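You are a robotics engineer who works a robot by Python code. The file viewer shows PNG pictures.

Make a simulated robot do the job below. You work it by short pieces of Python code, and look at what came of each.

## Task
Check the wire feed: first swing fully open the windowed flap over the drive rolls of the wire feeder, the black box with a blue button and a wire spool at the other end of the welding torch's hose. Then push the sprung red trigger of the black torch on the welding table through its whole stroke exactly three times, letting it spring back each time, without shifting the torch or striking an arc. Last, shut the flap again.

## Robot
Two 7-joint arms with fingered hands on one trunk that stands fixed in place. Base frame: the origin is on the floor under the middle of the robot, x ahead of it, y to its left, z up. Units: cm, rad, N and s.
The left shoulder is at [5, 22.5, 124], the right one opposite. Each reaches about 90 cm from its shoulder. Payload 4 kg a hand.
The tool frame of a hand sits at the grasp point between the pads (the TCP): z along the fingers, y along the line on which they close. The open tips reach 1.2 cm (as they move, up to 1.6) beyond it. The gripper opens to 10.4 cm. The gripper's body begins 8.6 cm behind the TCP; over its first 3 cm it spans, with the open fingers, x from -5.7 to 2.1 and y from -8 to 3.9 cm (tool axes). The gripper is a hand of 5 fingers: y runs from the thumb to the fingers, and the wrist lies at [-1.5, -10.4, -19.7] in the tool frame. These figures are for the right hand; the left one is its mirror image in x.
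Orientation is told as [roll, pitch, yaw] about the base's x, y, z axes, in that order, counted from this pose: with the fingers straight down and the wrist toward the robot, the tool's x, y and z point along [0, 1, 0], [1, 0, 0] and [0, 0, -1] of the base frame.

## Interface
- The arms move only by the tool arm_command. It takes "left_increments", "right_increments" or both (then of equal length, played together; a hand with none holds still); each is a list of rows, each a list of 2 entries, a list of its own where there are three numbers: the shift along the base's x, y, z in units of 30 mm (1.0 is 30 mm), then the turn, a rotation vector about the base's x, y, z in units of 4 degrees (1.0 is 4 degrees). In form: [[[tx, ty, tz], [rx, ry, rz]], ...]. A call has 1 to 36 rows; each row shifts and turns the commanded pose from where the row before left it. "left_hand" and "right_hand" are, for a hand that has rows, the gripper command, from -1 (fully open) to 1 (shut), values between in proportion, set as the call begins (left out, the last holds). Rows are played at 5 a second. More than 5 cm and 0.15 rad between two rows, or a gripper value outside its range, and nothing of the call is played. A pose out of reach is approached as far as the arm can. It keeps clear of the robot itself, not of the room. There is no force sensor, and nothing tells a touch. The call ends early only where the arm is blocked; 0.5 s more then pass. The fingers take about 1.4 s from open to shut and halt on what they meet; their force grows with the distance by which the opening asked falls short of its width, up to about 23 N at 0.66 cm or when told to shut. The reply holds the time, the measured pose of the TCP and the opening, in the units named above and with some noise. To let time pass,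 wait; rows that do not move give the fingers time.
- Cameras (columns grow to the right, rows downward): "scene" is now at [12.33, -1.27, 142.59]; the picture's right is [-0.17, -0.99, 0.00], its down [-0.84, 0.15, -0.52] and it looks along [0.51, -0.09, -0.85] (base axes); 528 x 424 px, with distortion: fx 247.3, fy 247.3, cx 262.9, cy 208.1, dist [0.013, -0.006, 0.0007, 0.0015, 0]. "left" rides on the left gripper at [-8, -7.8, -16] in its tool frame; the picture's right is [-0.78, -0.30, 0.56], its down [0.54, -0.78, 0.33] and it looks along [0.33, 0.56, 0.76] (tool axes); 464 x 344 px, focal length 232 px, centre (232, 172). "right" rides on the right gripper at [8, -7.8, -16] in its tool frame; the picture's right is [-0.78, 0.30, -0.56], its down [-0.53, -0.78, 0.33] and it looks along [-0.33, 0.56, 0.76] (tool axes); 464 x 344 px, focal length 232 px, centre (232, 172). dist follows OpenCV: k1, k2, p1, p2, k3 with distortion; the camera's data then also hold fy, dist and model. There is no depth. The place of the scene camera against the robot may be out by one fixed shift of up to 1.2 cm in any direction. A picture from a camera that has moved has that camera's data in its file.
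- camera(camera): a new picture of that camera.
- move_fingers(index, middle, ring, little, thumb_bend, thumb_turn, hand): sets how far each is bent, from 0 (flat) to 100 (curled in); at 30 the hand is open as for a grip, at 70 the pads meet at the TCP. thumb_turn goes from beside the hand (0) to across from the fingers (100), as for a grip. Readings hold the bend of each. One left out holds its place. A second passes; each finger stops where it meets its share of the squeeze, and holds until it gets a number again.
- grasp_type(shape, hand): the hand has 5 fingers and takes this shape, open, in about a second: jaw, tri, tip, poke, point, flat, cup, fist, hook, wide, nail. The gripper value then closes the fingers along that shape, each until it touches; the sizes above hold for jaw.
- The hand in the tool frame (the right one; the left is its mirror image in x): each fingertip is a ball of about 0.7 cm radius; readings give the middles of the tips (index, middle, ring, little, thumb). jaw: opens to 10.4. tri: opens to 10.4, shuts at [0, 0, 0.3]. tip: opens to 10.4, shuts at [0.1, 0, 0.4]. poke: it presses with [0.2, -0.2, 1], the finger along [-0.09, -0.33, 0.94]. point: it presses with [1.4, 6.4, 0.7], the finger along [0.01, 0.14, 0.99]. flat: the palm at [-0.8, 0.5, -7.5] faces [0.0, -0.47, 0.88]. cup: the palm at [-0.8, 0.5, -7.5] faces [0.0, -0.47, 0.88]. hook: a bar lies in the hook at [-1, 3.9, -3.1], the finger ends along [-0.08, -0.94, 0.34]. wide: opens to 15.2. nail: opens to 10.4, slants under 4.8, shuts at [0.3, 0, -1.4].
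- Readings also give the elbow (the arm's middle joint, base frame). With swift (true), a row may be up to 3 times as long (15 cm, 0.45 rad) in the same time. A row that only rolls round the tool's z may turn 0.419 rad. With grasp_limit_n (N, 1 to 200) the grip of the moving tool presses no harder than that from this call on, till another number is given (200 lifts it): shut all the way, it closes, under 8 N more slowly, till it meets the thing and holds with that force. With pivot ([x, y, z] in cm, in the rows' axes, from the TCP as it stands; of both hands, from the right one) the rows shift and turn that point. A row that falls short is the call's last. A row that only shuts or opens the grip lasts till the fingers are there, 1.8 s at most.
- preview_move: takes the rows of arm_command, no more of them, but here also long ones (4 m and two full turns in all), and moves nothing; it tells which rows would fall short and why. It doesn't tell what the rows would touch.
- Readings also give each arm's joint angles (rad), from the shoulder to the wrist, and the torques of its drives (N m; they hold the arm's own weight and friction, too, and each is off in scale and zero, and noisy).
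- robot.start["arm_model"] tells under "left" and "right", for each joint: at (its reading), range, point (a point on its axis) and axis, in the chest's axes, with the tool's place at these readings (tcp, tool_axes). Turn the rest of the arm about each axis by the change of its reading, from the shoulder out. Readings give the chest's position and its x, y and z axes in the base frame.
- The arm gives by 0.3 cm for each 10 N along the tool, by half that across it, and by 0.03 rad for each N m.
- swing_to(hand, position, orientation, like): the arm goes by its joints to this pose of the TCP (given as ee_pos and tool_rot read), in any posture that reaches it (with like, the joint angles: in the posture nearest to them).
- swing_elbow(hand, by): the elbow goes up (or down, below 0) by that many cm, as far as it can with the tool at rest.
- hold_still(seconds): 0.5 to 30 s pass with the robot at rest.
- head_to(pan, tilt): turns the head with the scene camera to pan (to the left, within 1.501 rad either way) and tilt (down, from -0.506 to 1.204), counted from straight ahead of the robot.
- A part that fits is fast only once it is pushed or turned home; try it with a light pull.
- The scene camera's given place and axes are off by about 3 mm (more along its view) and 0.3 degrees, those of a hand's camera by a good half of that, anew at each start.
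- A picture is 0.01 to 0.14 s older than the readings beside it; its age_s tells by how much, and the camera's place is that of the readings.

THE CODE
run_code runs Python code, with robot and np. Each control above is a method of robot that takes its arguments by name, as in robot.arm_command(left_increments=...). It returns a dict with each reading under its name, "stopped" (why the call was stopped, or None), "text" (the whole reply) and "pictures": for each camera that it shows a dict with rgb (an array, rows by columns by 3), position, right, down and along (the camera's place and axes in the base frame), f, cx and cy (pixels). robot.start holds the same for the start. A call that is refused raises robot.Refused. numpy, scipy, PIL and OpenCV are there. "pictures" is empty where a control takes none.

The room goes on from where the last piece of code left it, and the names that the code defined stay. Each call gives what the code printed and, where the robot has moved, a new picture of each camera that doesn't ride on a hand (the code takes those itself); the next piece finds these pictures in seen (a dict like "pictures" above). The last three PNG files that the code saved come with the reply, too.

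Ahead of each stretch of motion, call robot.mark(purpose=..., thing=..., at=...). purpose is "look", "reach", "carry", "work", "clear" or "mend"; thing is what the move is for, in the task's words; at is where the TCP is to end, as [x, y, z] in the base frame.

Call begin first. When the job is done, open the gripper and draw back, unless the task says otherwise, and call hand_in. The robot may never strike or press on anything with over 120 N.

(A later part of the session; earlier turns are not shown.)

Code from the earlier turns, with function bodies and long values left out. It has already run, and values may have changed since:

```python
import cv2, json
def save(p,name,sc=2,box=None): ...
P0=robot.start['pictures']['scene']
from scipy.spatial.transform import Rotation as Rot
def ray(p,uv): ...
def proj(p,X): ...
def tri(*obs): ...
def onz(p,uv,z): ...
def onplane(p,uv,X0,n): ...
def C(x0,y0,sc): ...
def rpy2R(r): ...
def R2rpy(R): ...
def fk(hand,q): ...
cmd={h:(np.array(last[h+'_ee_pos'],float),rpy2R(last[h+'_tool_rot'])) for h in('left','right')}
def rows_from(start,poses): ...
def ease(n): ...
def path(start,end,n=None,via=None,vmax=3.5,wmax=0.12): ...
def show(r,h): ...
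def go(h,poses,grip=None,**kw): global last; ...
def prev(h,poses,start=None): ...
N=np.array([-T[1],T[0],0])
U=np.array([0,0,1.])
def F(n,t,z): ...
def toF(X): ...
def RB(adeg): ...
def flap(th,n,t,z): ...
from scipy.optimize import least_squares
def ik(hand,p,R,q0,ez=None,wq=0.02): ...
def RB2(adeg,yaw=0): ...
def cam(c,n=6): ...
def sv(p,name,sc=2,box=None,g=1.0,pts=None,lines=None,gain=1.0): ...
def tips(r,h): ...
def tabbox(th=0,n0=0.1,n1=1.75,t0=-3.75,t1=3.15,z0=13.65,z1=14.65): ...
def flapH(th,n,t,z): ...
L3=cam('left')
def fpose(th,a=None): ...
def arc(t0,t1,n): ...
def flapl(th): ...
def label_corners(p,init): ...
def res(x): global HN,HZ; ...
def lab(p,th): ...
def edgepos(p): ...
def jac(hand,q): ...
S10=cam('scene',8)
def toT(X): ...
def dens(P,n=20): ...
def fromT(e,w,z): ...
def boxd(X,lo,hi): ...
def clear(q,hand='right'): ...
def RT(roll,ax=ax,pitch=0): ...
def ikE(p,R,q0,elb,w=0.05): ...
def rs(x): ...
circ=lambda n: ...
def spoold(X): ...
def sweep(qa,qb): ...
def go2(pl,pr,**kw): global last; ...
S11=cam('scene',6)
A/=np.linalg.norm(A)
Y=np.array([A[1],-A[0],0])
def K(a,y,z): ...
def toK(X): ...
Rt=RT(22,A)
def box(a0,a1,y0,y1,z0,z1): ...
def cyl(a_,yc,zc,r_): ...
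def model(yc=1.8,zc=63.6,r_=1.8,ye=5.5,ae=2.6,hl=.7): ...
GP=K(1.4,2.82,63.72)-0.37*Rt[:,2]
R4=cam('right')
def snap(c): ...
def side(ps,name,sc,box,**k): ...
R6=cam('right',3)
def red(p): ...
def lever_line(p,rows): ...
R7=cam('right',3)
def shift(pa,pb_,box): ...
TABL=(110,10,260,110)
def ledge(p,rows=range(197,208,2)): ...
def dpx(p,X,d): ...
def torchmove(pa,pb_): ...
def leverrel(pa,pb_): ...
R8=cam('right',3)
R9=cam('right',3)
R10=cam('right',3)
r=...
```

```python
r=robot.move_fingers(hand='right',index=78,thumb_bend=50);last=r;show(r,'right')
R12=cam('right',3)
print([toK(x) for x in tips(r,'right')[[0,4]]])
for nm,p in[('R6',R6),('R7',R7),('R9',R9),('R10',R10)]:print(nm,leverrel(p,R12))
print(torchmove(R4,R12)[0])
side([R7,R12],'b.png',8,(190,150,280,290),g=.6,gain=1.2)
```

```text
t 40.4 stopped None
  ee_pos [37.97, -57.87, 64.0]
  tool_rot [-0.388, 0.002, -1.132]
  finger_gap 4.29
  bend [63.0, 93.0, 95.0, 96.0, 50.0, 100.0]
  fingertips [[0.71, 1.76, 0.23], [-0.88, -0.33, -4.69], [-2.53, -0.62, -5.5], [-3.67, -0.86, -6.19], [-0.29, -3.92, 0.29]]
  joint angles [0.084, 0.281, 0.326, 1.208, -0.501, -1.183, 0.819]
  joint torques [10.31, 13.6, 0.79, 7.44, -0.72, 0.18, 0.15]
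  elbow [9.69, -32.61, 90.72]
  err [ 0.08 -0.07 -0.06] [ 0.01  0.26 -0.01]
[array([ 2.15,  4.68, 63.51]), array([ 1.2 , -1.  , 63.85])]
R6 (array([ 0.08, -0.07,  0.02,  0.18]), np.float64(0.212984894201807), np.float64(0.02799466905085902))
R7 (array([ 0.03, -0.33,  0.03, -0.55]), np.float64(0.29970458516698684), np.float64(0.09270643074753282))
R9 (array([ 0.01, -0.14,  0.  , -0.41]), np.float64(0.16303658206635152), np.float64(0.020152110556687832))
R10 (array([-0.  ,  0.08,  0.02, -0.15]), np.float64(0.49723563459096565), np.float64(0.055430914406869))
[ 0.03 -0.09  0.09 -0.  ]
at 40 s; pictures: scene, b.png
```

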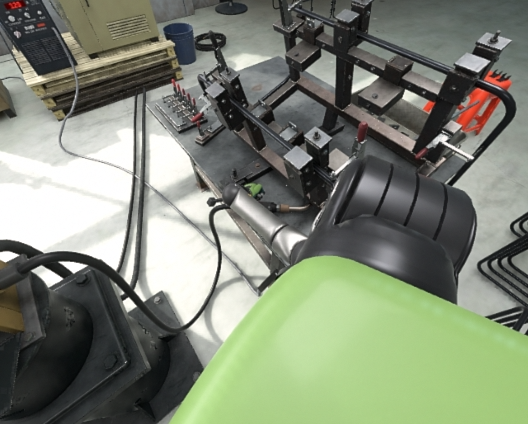

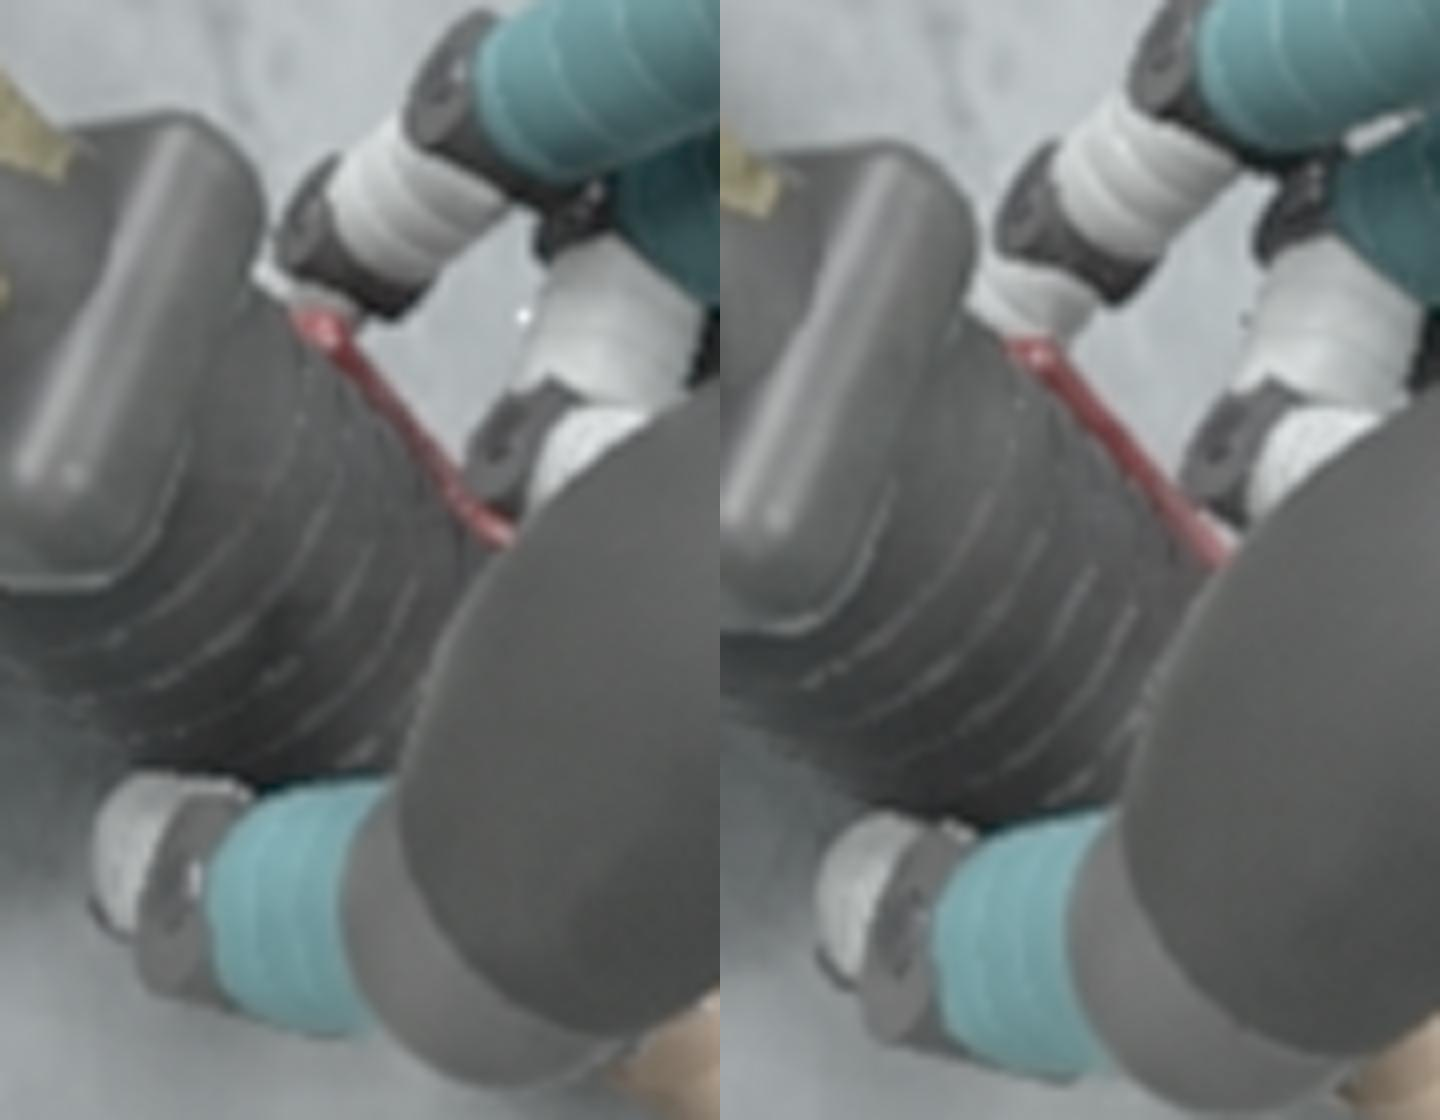

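```python
r=robot.move_fingers(hand='right',index=78,thumb_bend=53);last=r;show(r,'right')
R13=cam('right',3)
for nm,p in[('R6',R6),('R7',R7),('R9',R9),('R10',R10),('R12',R12)]:print(nm,leverrel(p,R13))
print(torchmove(R4,R13)[0])
side([R7,R13],'b.png',8,(190,150,280,290),g=.6,gain=1.2)
```

```text
t 41.5 stopped None
  ee_pos [37.84, -57.61, 64.08]
  tool_rot [-0.386, 0.005, -1.134]
  finger_gap 4.09
  bend [57.0, 93.0, 95.0, 96.0, 54.0, 100.0]
  fingertips [[0.75, 2.27, 0.42], [-0.88, -0.33, -4.69], [-2.53, -0.62, -5.5], [-3.67, -0.86, -6.19], [-0.16, -3.23, 0.25]]
  joint angles [0.08, 0.278, 0.326, 1.218, -0.497, -1.192, 0.813]
  joint torques [9.59, 15.69, 1.95, 6.76, -1.11, 1.08, 0.46]
  elbow [9.44, -33.11, 90.77]
  err [-0.05  0.19  0.02] [ 0.21  0.23 -0.13]
R6 (array([ 0.07,  0.58, -0.04,  2.03]), np.float64(1.003560231906043), np.float64(-0.2067653142089123))
R7 (array([ 0.02,  0.28, -0.03,  1.32]), np.float64(0.7989819872503743), np.float64(-0.11489932791998136))
R9 (array([-0.  ,  0.49, -0.06,  1.58]), np.float64(0.9902050239241813), np.float64(-0.20270124561353978))
R10 (array([-0.01,  0.71, -0.04,  1.94]), np.float64(0.8927022574607442), np.float64(-0.15854582045517734))
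R12 (array([-0.01,  0.63, -0.06,  2.07]), np.float64(0.9635443564958628), np.float64(-0.21172205449676196))
[0.01 0.54 0.02 0.03]
at 42 s; pictures: scene, b.png
```

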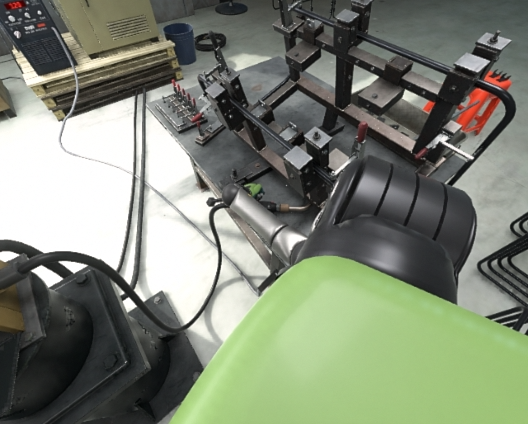

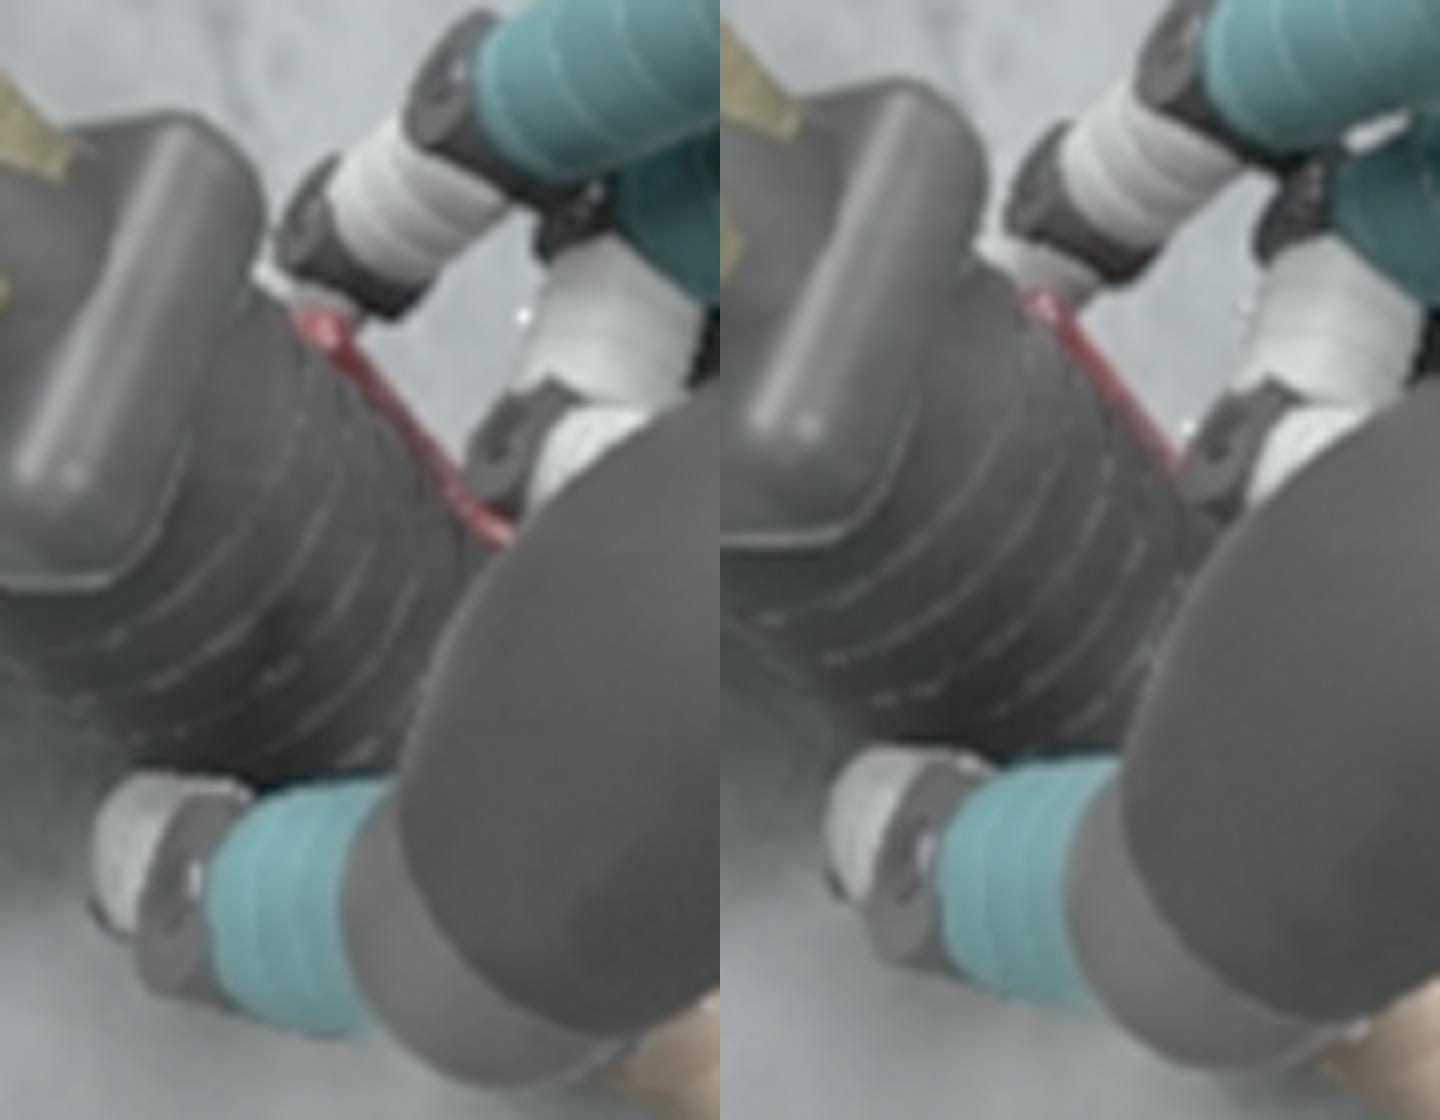

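```python
def hit_box(o,d,lo,hi):
    o=toK(o);d=np.array([d@A,d@Y,d[2]]);t1=(np.array(lo)-o)/d;t2=(np.array(hi)-o)/d
    tn=np.minimum(t1,t2).max();tf=np.maximum(t1,t2).min();return tn if tn<tf else None
def hit_cyl(o,d,a0_,a1_,rad,yc=1.75,zc=63.72):
    o=toK(o);d=np.array([d@A,d@Y,d[2]]);oo=o[1:]-[yc,zc];dd=d[1:];aa=dd@dd;bb=oo@dd;cc=oo@oo-rad**2;D=bb*bb-aa*cc
    if D<0:return None
    t=(-bb-np.sqrt(D))/aa;return t if a0_<=o[0]+t*d[0]<=a1_ else None
box(0,1,0,1,0,1)
sv(R12,'a.png',9,(125,125,255,265),g=.55,gain=1.3,lines=box(4.9,6.0,-.25,3.75,61.72,65.72)+[cyl(6.2,1.75,63.72,1.4),cyl(8,1.75,63.72,1.4)])
side([R12,R13],'b.png',6,(125,125,255,265),g=.55,gain=1.3)
side([R12,R13,R4],'c.png',5,(245,255,335,344),g=.6,gain=1.2)
```

```text
at 42 s; pictures: a.png, b.png, c.png
```

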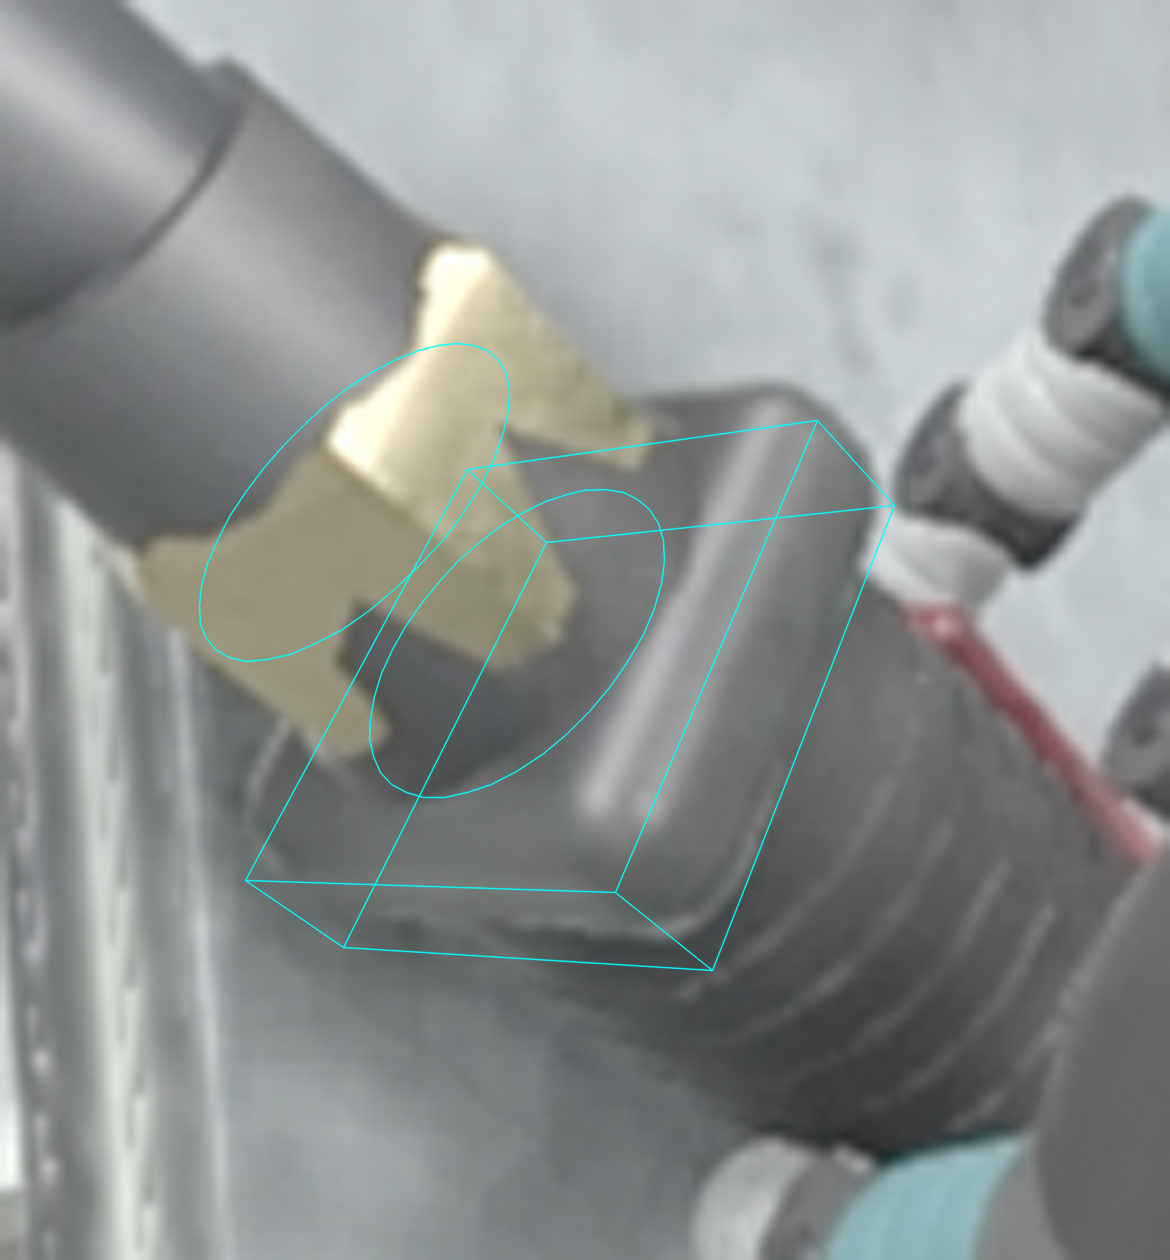

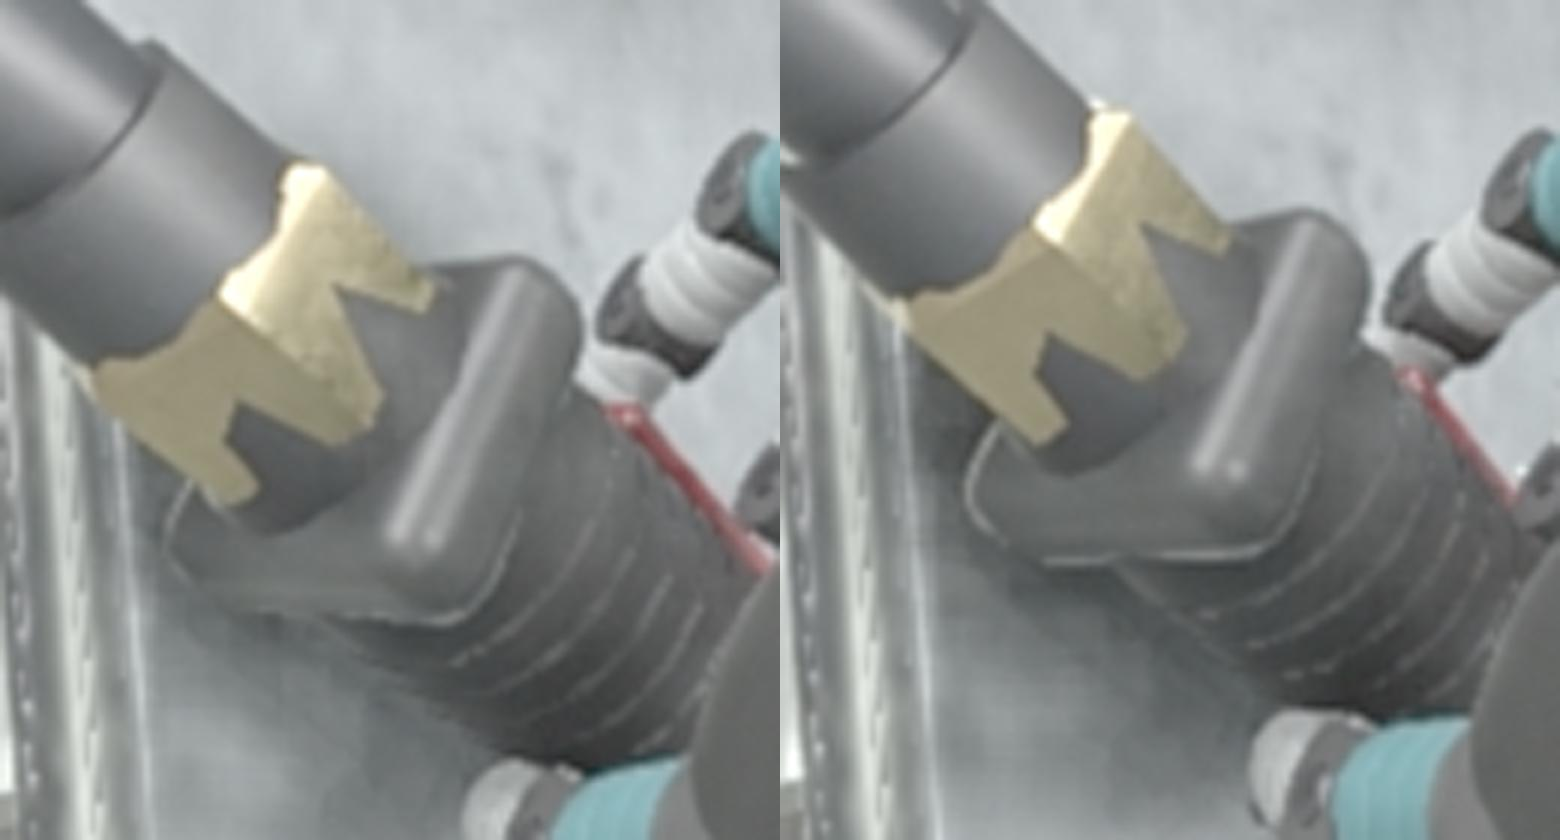

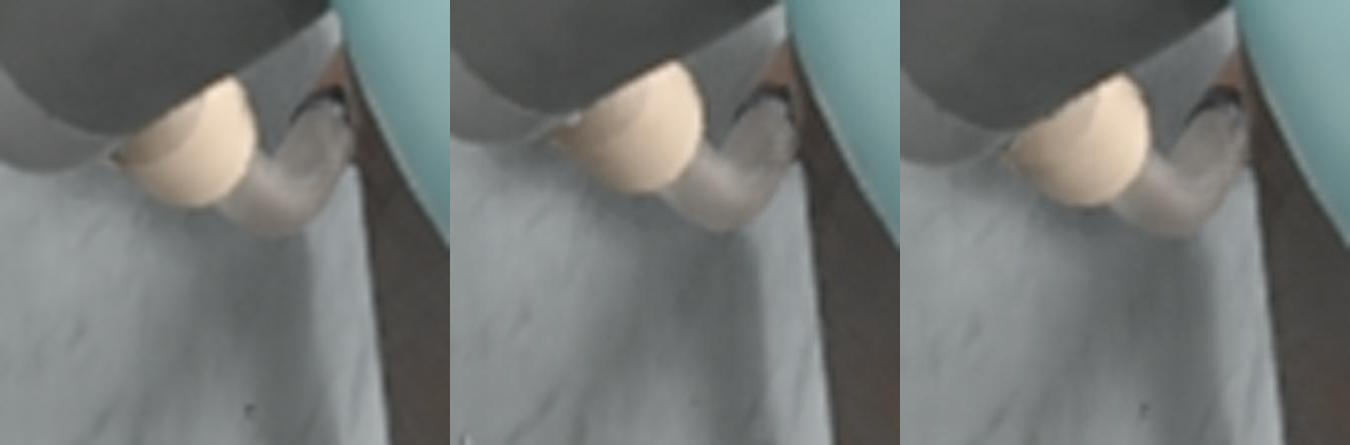

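```python
q9=C(125,125,9)
def pt3(uv,kind):
    o,d=ray(R12,uv)
    t=hit_box(o,d,(4.9,-.25,61.72),(6.1,3.85,65.72)) if kind=='box' else hit_cyl(o,d,5.5,10,kind)
    return o+d*t
FE=[(q9(790,430),'box',6),(q9(670,880),'box',7),(q9(290,860),'box',6),(q9(520,640),1.55,6),(q9(355,610),1.45,5),(q9(510,440),1.5,5),(q9(355,730),1.6,4),(q9(625,440),1.65,4),(q9(345,440),1.6,5)]
P3=[]
for uv,k,h in FE:
    try:P3.append((uv,pt3(uv,k),h))
    except Exception as ex:print('miss',uv)
P3.append(((285,284),K(-10.5,1.4,64.3),11));P3.append(((309,277),onz(R12,(309,277),64.0),8));P3.append(((299,297),onz(R12,(299,297),63.6),8))
print([toK(x[1]).round(1) for x in P3])
def track(pa,pb_,uv,h,guess):
    ga=cv2.GaussianBlur(np.asarray(pa['rgb']).astype(np.float32),(0,0),.6);gb=cv2.GaussianBlur(np.asarray(pb_['rgb']).astype(np.float32),(0,0),.6)
    Tm=cv2.getRectSubPix(ga,(2*h+1,2*h+1),(uv[0]-.5,uv[1]-.5));Tm=Tm-Tm.mean()
    def c(d):
        B_=cv2.getRectSubPix(gb,(2*h+1,2*h+1),(float(uv[0]-.5+d[0]),float(uv[1]-.5+d[1])));B_=B_-B_.mean();return -(B_*Tm).sum()/np.sqrt((B_**2).sum()*(Tm**2).sum())
    best=np.array(guess,float)
    for st,n in((.5,6),(.1,5)):
        best=min((best+st*np.array([i,j]) for i in range(-n,n+1) for j in range(-n,n+1)),key=c)
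    return best
CEN=K(1.4,1.75,63.72)
def mv(X,x): return CEN+Rot.from_rotvec(np.radians(A*x[3]+Y*x[4]+U*x[5])).apply(X-CEN)+A*x[0]+Y*x[1]+U*x[2]
def fit6(p):
    x0=torchmove(R12,p)[0];x0=np.array([x0[0],x0[1],x0[2],0,0,0]);D=[track(R12,p,uv,h,proj(R12,mv(X,x0))[0]-proj(R12,X)[0]) for uv,X,h in P3]
    f=lambda x:np.concatenate([proj(R12,mv(X,x))[0]-proj(R12,X)[0]-d for (uv,X,h),d in zip(P3,D)])
    s_=least_squares(f,x0,loss='soft_l1',f_scale=.3);x=s_.x
    X=K(1.1,4.6,64.4);pe=proj(R12,mv(X,x))[0]-proj(R12,X)[0];ey=dpx(R12,X,Y*.1)*10;sl=1.15
    rows=range(196,204,1)
    return x,np.std(s_.fun).round(2),(((ledge(p,rows)-ledge(R12,rows)).mean()-(pe[0]-pe[1]/sl))/(ey[0]-ey[1]/sl)).round(2)
for nm,p in[('R4',R4),('R6',R6),('R7',R7),('R9',R9),('R10',R10),('R13',R13)]:print(nm,*fit6(p))
```

```text
[array([ 6.1,  3.6, 65.6]), array([ 5.6,  0.1, 65.7]), array([ 6.1, -0.1, 62.3]), array([ 7.1,  1. , 65.1]), array([ 8.1,  0.6, 64.6]), array([ 8. ,  2. , 65.2]), array([ 7.3,  0.2, 64.1]), array([ 6.9,  3. , 64.8]), array([ 9.1,  1.2, 65.2]), array([-10.5,   1.4,  64.3]), array([-19.6,   5.1,  64. ]), array([-17.8,   1.9,  63.6])]
R4 [-0.06  0.11 -0.15  0.02  0.07 -0.3 ] 1.02 0.75
R6 [-0.1   0.09 -0.06 -0.16 -0.11 -0.07] 0.31 -0.02
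R7 [-0.04  0.33 -0.08  0.97 -0.03 -0.55] 0.27 -0.0
R9 [-0.02  0.16 -0.03 -0.1  -0.04 -0.35] 0.27 0.02
R10 [-0.1  -0.01 -0.14  0.24 -0.26 -0.28] 0.2 -0.01
R13 [ 0.04  0.59 -0.09  2.1   0.29 -1.27] 1.16 -0.04
at 42 s; pictures: none, as the robot has not moved
```

```python
r=robot.move_fingers(hand='right',index=42,thumb_bend=45);last=r;show(r,'right')
R14=cam('right',3);S14=cam('scene',4);L13=cam('left',3)
print(torchmove(R4,R14)[0],ledge(R14,range(186,200,3)),ledge(R4,range(186,200,3)))
for bx in[(274,198,296,218),(292,200,310,216)]:print(shift(S10,S14,bx))
side([R4,R14],'c.png',5,(150,140,300,300),g=.6,gain=1.2)
print(lab(L13,68.3)[1])
```

```text
t 43.3 stopped None
  ee_pos [37.88, -57.82, 64.04]
  tool_rot [-0.386, 0.0, -1.131]
  finger_gap 6.93
  bend [42.0, 93.0, 95.0, 96.0, 45.0, 100.0]
  fingertips [[0.68, 4.36, 0.38], [-0.88, -0.33, -4.69], [-2.53, -0.62, -5.5], [-3.67, -0.86, -6.19], [-0.16, -4.05, 0.39]]
  joint angles [0.084, 0.279, 0.326, 1.21, -0.501, -1.183, 0.819]
  joint torques [8.19, 11.96, 1.27, 6.2, -0.6, 0.2, 0.28]
  elbow [9.5, -32.89, 90.68]
  err [-0.01 -0.02 -0.02] [-0.05  0.11  0.04]
[0.03 0.01 0.04 0.01] [237.8 239.9 241.7 243.4 245.3] [237.2 239.1 240.8 242.9 244.8]
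(array([-0.14,  0.14], dtype=float32), 0.973)
(array([-0.04,  0.24], dtype=float32), 0.919)
[[1.3  1.02]
 [1.48 0.69]
 [0.75 1.05]
 [1.04 1.32]]
at 43 s; pictures: scene, c.png
```

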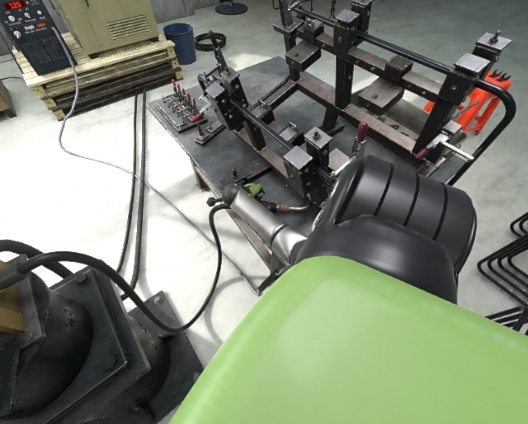

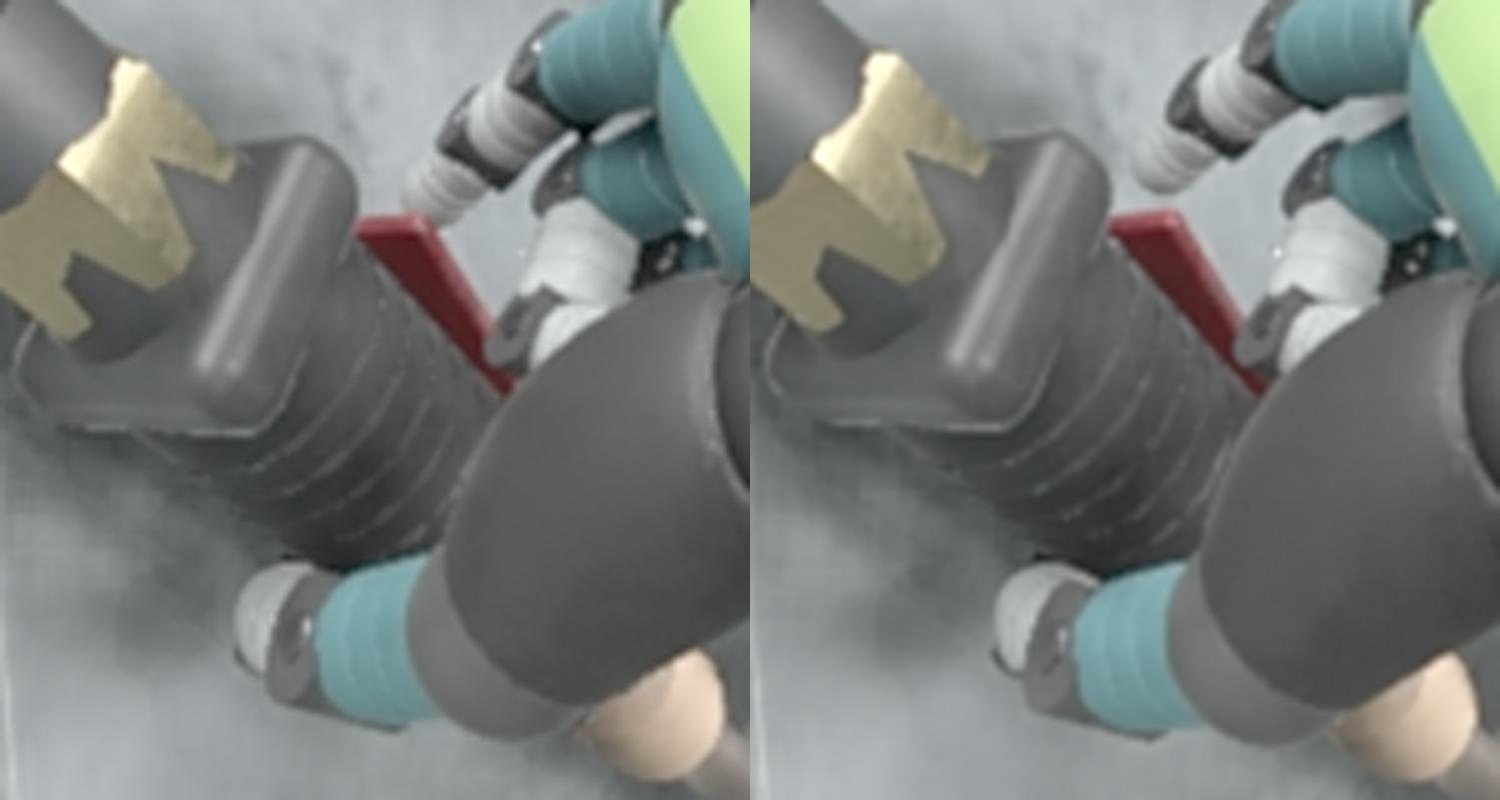

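```python
HB=np.array([44,-42,80.])
ps=path(cmd['right'],(HB,Rt),n=12,via=[GP-7*Rt[:,2],GP-12*Rt[:,2]+np.array([0,2,1])])
q=np.array(last['right_joint angles'])
for p,R in ps:
    q,ea,eb,pts=ik('right',p,R,q);print(toK(p),pts[3],clear(q))
pv_=prev('right',ps)
assert 'every row is in reach' in pv_['text']
robot.mark(purpose='clear',thing='black torch',at=[float(v) for v in HB])
r=go('right',ps,grip=-1)
R15=cam('right',3);S15=cam('scene',4)
for bx in[(236,198,296,220),(274,198,296,218),(292,200,310,216)]:print(shift(S11,S15,bx))
side([S11,S15],'a.png',7,(220,175,330,240),g=.7,gain=1.2)
robot.mark(purpose='look',thing='windowed flap',at=[float(v) for v in cmd['left'][0]])
r=robot.head_to(pan=-0.171,tilt=1.025);last=r;show(r,'left')
S16=cam('scene',4);sv(S16,'b.png',5,(20,80,240,270),g=0.7,gain=1.2,lines=flapl(68.3))
```

```text
[ 1.95  2.8  65.06] [  9.58 -32.72  90.78] (np.float64(4.5), 'fore-nearblk')
[ 2.5   2.73 66.37] [  9.68 -32.64  90.77] (np.float64(4.7), 'fore-nearblk')
[ 3.18  2.54 67.9 ] [  9.84 -32.51  90.75] (np.float64(5.1), 'upper-tube')
[ 4.    2.18 69.58] [ 10.07 -32.3   90.72] (np.float64(5.4), 'upper-tube')
[ 4.96  1.58 71.32] [ 10.36 -31.96  90.67] (np.float64(5.8), 'upper-tube')
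[ 6.06  0.68 73.04] [ 10.72 -31.47  90.59] (np.float64(6.4), 'upper-tube')
[ 7.29 -0.54 74.67] [ 11.14 -30.81  90.5 ] (np.float64(7.2), 'upper-tube')
[ 8.64 -2.06 76.16] [ 11.59 -29.97  90.39] (np.float64(8.1), 'upper-tube')
[10.06 -3.8  77.46] [ 12.07 -28.99  90.28] (np.float64(9.2), 'upper-tube')
[11.47 -5.65 78.55] [ 12.55 -27.93  90.2 ] (np.float64(10.3), 'upper-tube')
[12.75 -7.42 79.4 ] [ 12.99 -26.91  90.15] (np.float64(11.3), 'upper-tube')
[13.78 -8.88 80.  ] [ 13.34 -26.05  90.13] (np.float64(12.1), 'upper-tube')
every row is in reach
right fingertips at the last pose, as now bent (base frame): [[46.3, -45.7, 79.4], [44.7, -41.2, 84.7], [43.5, -41.4, 86.1], [42.7, -41.7, 87.1], [42.1, -38.3, 79.8]]
t 46.1 stopped None
  ee_pos [44.05, -42.08, 80.04]
  tool_rot [-0.386, -0.002, -1.131]
  finger_gap 9.27
  bend [31.0, 93.0, 95.0, 96.0, 33.0, 97.0]
  fingertips [[0.09, 5.88, 0.15], [-0.88, -0.33, -4.69], [-2.53, -0.62, -5.5], [-3.67, -0.86, -6.19], [-0.01, -6.02, 0.19]]
  joint angles [0.18, 0.147, 0.079, 1.705, -0.623, -1.784, 0.731]
  joint torques [10.42, 5.78, 1.12, 5.91, -0.49, 0.14, 0.18]
  elbow [13.12, -27.84, 90.29]
  err [ 0.05 -0.08  0.04] [-0.15  0.06  0.04]
(array([0.01, 0.02], dtype=float32), 0.986)
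(array([-0.03,  0.17], dtype=float32), 0.982)
(array([-0.11,  0.26], dtype=float32), 0.98)
t 48.5 stopped None
  ee_pos [48.99, 24.63, 91.81]
  tool_rot [2.219, -0.001, -2.004]
  finger_gap 6.2
  bend [46.0, 100.0, 100.0, 100.0, 47.0, 100.0]
  fingertips [[-0.08, 3.82, 0.4], [0.86, -0.3, -5.87], [2.44, -0.43, -6.63], [3.65, -0.56, -7.1], [0.04, -4.15, 0.32]]
  joint angles [0.01, 0.44, -0.045, 1.258, -0.546, 1.473, -0.819]
  joint torques [5.1, 6.03, 3.73, 8.62, 1.23, 0.61, 0.29]
  elbow [7.24, 37.21, 92.09]
  err [ 0.06 -0.05  0.06] [-0.09 -0.06 -0.06]
at 49 s; pictures: scene, a.png, b.png
```

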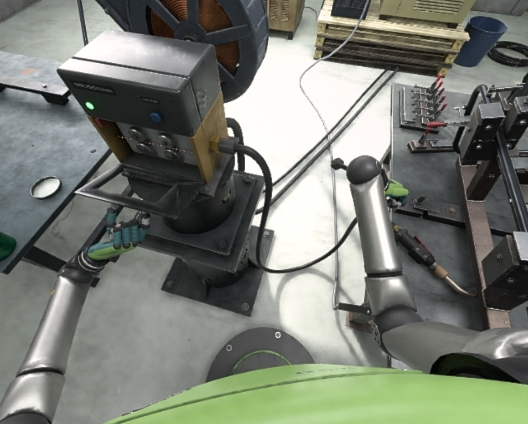

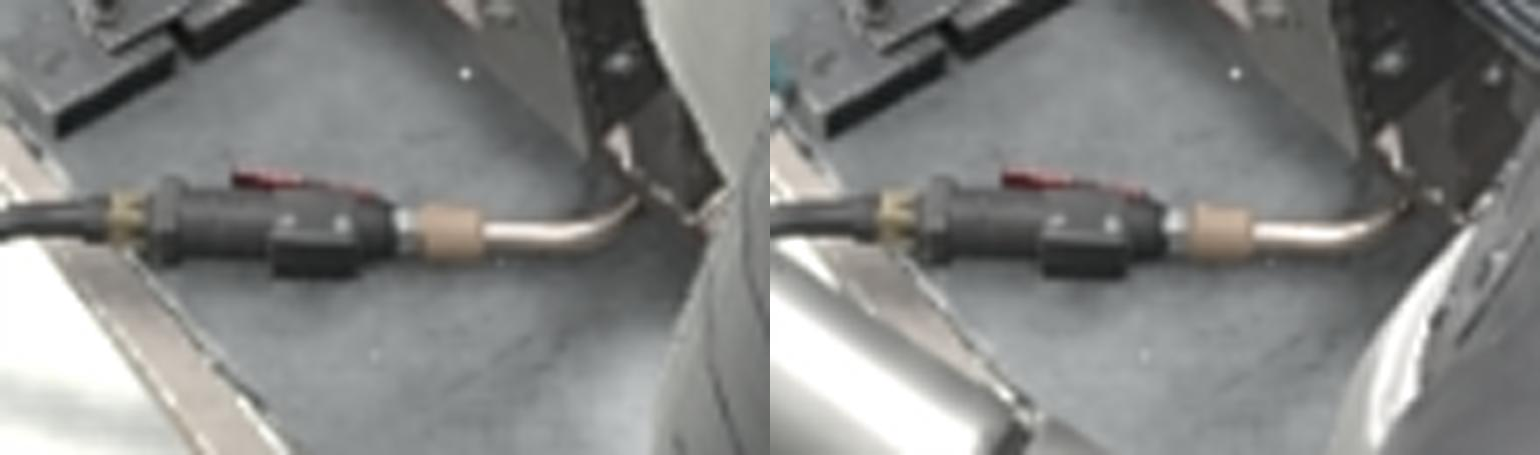

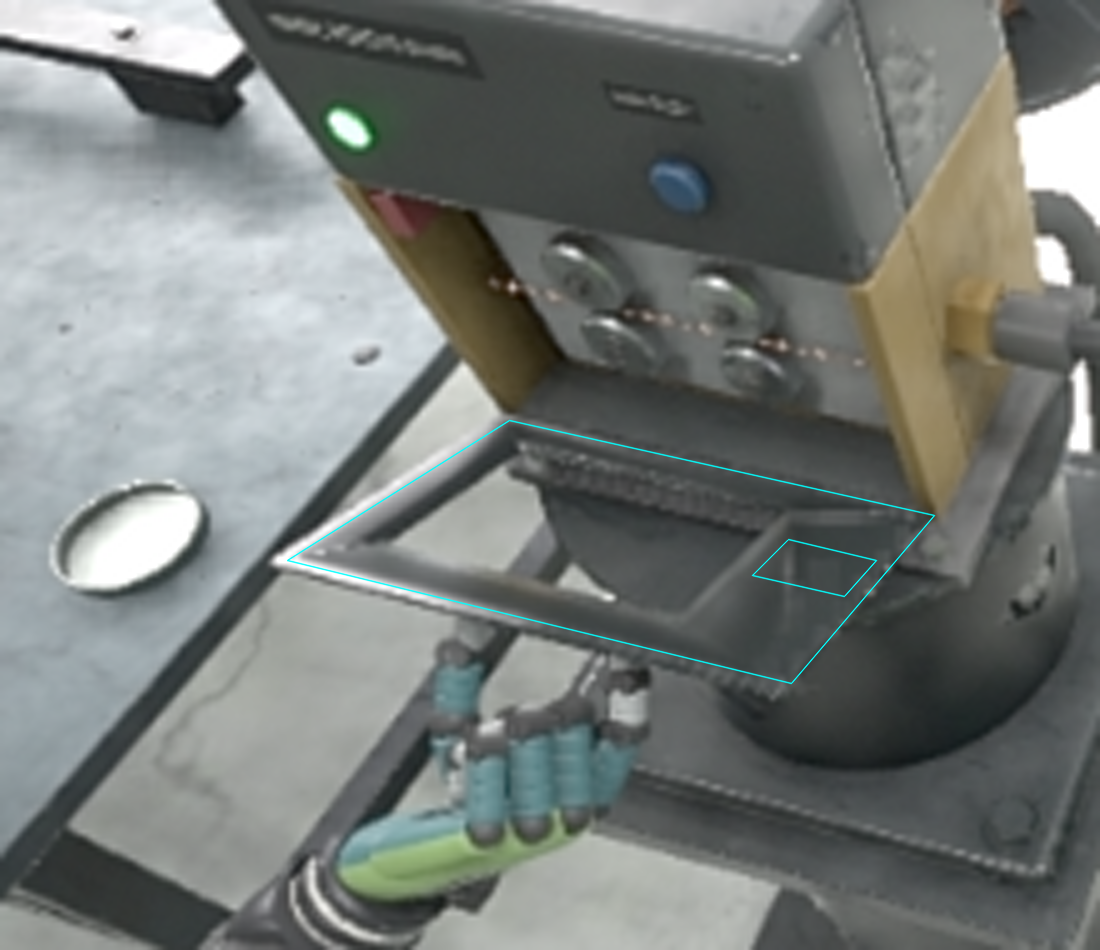

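```python
ps=[fpose(69.5+(0.8-69.5)*s_,-37.05+40*s_) for s_ in 0.35*(np.arange(1,19)/18)+0.65*(3*(np.arange(1,19)/18)**2-2*(np.arange(1,19)/18)**3)]
pv_=prev('left',ps);assert 'every row is in reach' in pv_['text']
robot.mark(purpose='work',thing='windowed flap',at=[float(v) for v in ps[-1][0]])
r=go('left',ps)
print([toF(x) for x in tips(r,'left')[[0,4]]])
L14=cam('left',4);S17=cam('scene',6)
print(lab(L14,0)[1],lab(L3,0)[1])
side([P0,S17],'a.png',6,(70,95,215,200),g=.65,gain=1.3)
side([L3,L14],'b.png',4,(170,60,350,320),g=.6,gain=1.5)
```

```text
every row is in reach
left fingertips at the last pose, as now bent (base frame): [[58.5, 16.0, 101.6], [54.6, 22.3, 102.9], [54.1, 22.7, 104.5], [53.7, 23.0, 105.7], [61.7, 23.2, 101.7]]
t 54.9 stopped None
  ee_pos [59.73, 19.72, 101.8]
  tool_rot [1.52, 0.003, -2.005]
  finger_gap 6.2
  bend [46.0, 100.0, 100.0, 100.0, 47.0, 100.0]
  fingertips [[0.01, 3.75, 0.39], [0.86, -0.3, -5.87], [2.44, -0.43, -6.63], [3.65, -0.56, -7.1], [0.08, -4.1, 0.32]]
  joint angles [0.37, 0.855, -0.457, 1.689, -0.822, 0.707, 0.213]
  joint torques [5.46, 7.5, 5.15, 5.81, 0.31, 0.17, 0.69]
  elbow [15.03, 48.18, 102.71]
  err [-0.07  0.06  0.17] [ 0.14 -0.11 -0.12]
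[array([ 1.35, -3.98, 14.28]), array([ 1.4 ,  3.87, 14.38])]
[[-0.29 -0.27]
 [-0.65 -0.54]
 [-0.75 -0.57]
 [-0.21 -0.01]] [[-0.02  0.37]
 [-0.62 -0.3 ]
 [-0.6  -0.14]
 [-0.09  0.46]]
at 56 s; pictures: scene, a.png, b.png
```

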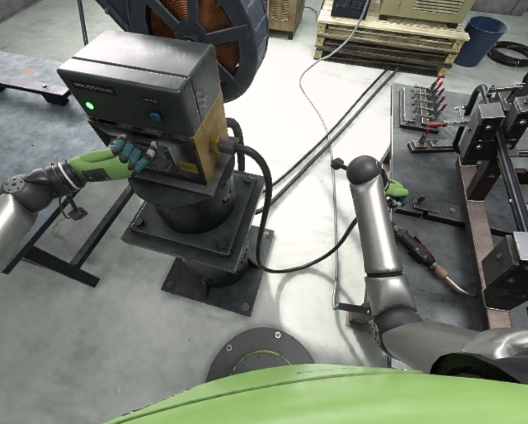

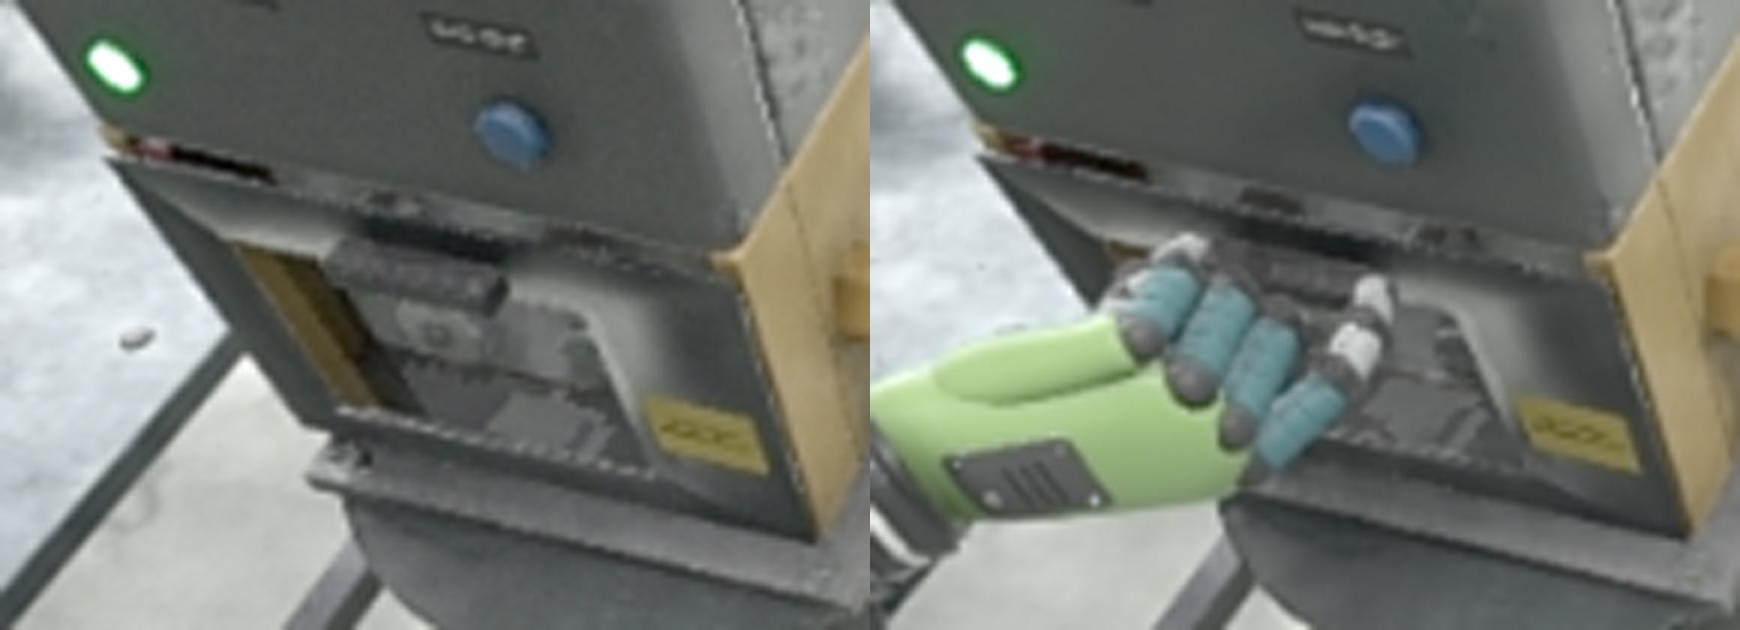

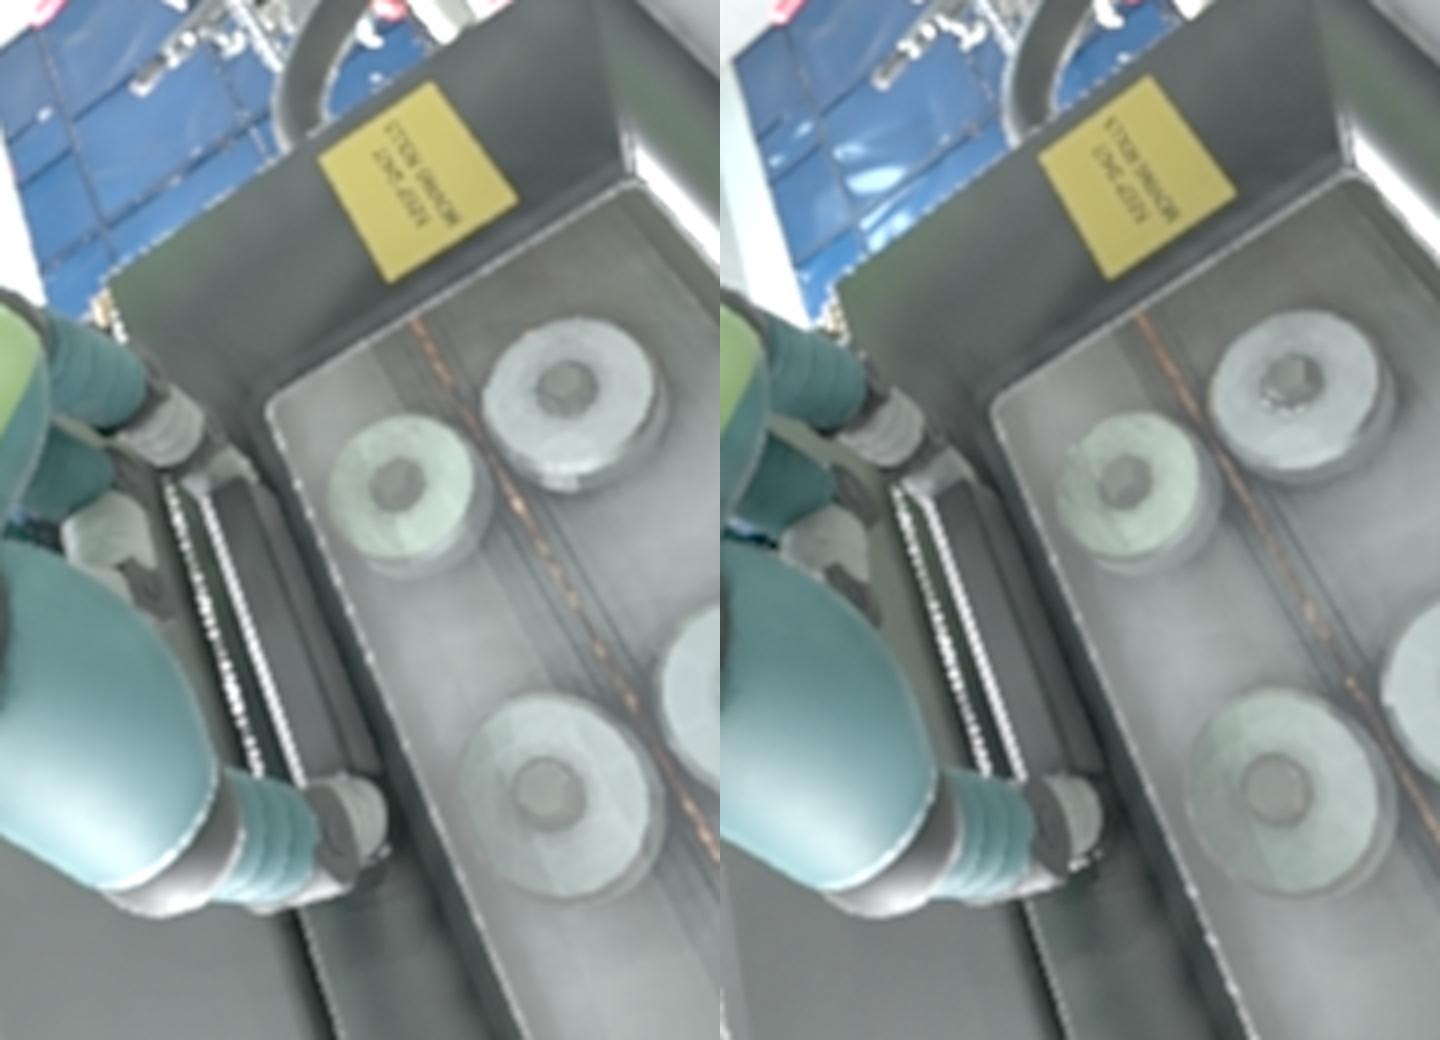

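```python
def flapcheck(p):
    a_=shift(P0,p,(84,119,104,134));b_=shift(P0,p,(80,96,100,114));c_=shift(P0,p,(172,156,203,178));d_=shift(P0,p,(196,128,214,160))
    pd=(proj(P0,flapH(1,.1,12.9,15.8))-proj(P0,flapH(0,.1,12.9,15.8)))[0];pl_=(proj(P0,flapH(1,.3,-10,7))-proj(P0,flapH(0,.3,-10,7)))[0]
    print('corner',a_,'lamp',b_,'label',c_,'side',d_,'px/deg',pd,pl_)
    return float((a_[0]-b_[0])@pd/(pd@pd))
ang=flapcheck(S17);print('deg open',ang)
if abs(ang)<0.5:
    Rl=cmd['left'][1];pe=cmd['left'][0]+N*13+U*1.5
    robot.mark(purpose='clear',thing='windowed flap',at=[float(v) for v in pe])
    r=go('left',[cmd['left']],grip=-1)
    r=go('left',path(cmd['left'],(pe,Rl),n=8))
    S18=cam('scene',6);L15=cam('left',3);print('deg open',flapcheck(S18),lab(L15,0)[1])
    side([P0,S18],'a.png',6,(70,95,215,200),g=.65,gain=1.3);side([P0,S18],'b.png',1.8,(0,0,528,424),g=.8)
```

```text
corner (array([ 0.44, -0.2 ], dtype=float32), 0.991) lamp (array([ 0.67, -0.52], dtype=float32), 0.994) label (array([ 0.33, -0.46], dtype=float32), 0.887) side (array([ 0.6, -0. ], dtype=float32), 0.972) px/deg [-0.69  0.73] [-0.18  0.34]
deg open 0.3886722099039738
t 61.2 stopped None
  ee_pos [59.67, 19.69, 101.68]
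  tool_rot [1.522, 0.002, -2.004]
  finger_gap 9.5
  bend [32.0, 93.0, 95.0, 96.0, 34.0, 97.0]
  fingertips [[-0.05, 5.43, 0.36], [0.92, -0.44, -4.72], [2.55, -0.66, -5.53], [3.78, -0.94, -6.26], [0.0, -6.01, 0.2]]
  joint angles [0.365, 0.853, -0.454, 1.691, -0.822, 0.703, 0.209]
  joint torques [7.36, 7.52, 8.35, 6.46, 0.81, -0.17, 0.38]
  elbow [15.0, 48.06, 102.26]
  err [-0.13  0.03  0.05] [ 0.04 -0.19 -0.06]
t 63.3 stopped None
  ee_pos [47.9, 25.11, 103.13]
  tool_rot [1.52, 0.002, -2.003]
  finger_gap 9.5
  bend [32.0, 93.0, 95.0, 96.0, 34.0, 97.0]
  fingertips [[-0.05, 5.43, 0.36], [0.92, -0.44, -4.72], [2.55, -0.66, -5.53], [3.78, -0.94, -6.26], [0.02, -5.98, 0.05]]
  joint angles [-0.227, 1.072, -0.005, 1.997, -0.59, 0.707, 0.052]
  joint torques [3.77, 10.22, 8.41, 4.77, 0.93, 0.01, 0.44]
  elbow [3.23, 53.17, 107.19]
  err [-0.09  0.    0.  ] [ 0.09 -0.08 -0.01]
corner (array([ 0.39, -0.69], dtype=float32), 0.985) lamp (array([ 0.64, -0.51], dtype=float32), 0.994) label (array([ 0.27, -0.57], dtype=float32), 0.942) side (array([ 0.59, -0.07], dtype=float32), 0.973) px/deg [-0.69  0.73] [-0.18  0.34]
deg open 0.04816012955301397 [[-0.49 -0.57]
 [-0.82 -1.18]
 [-0.61 -1.33]
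 [ 0.07 -0.73]]
at 64 s; pictures: scene, a.png, b.png
```

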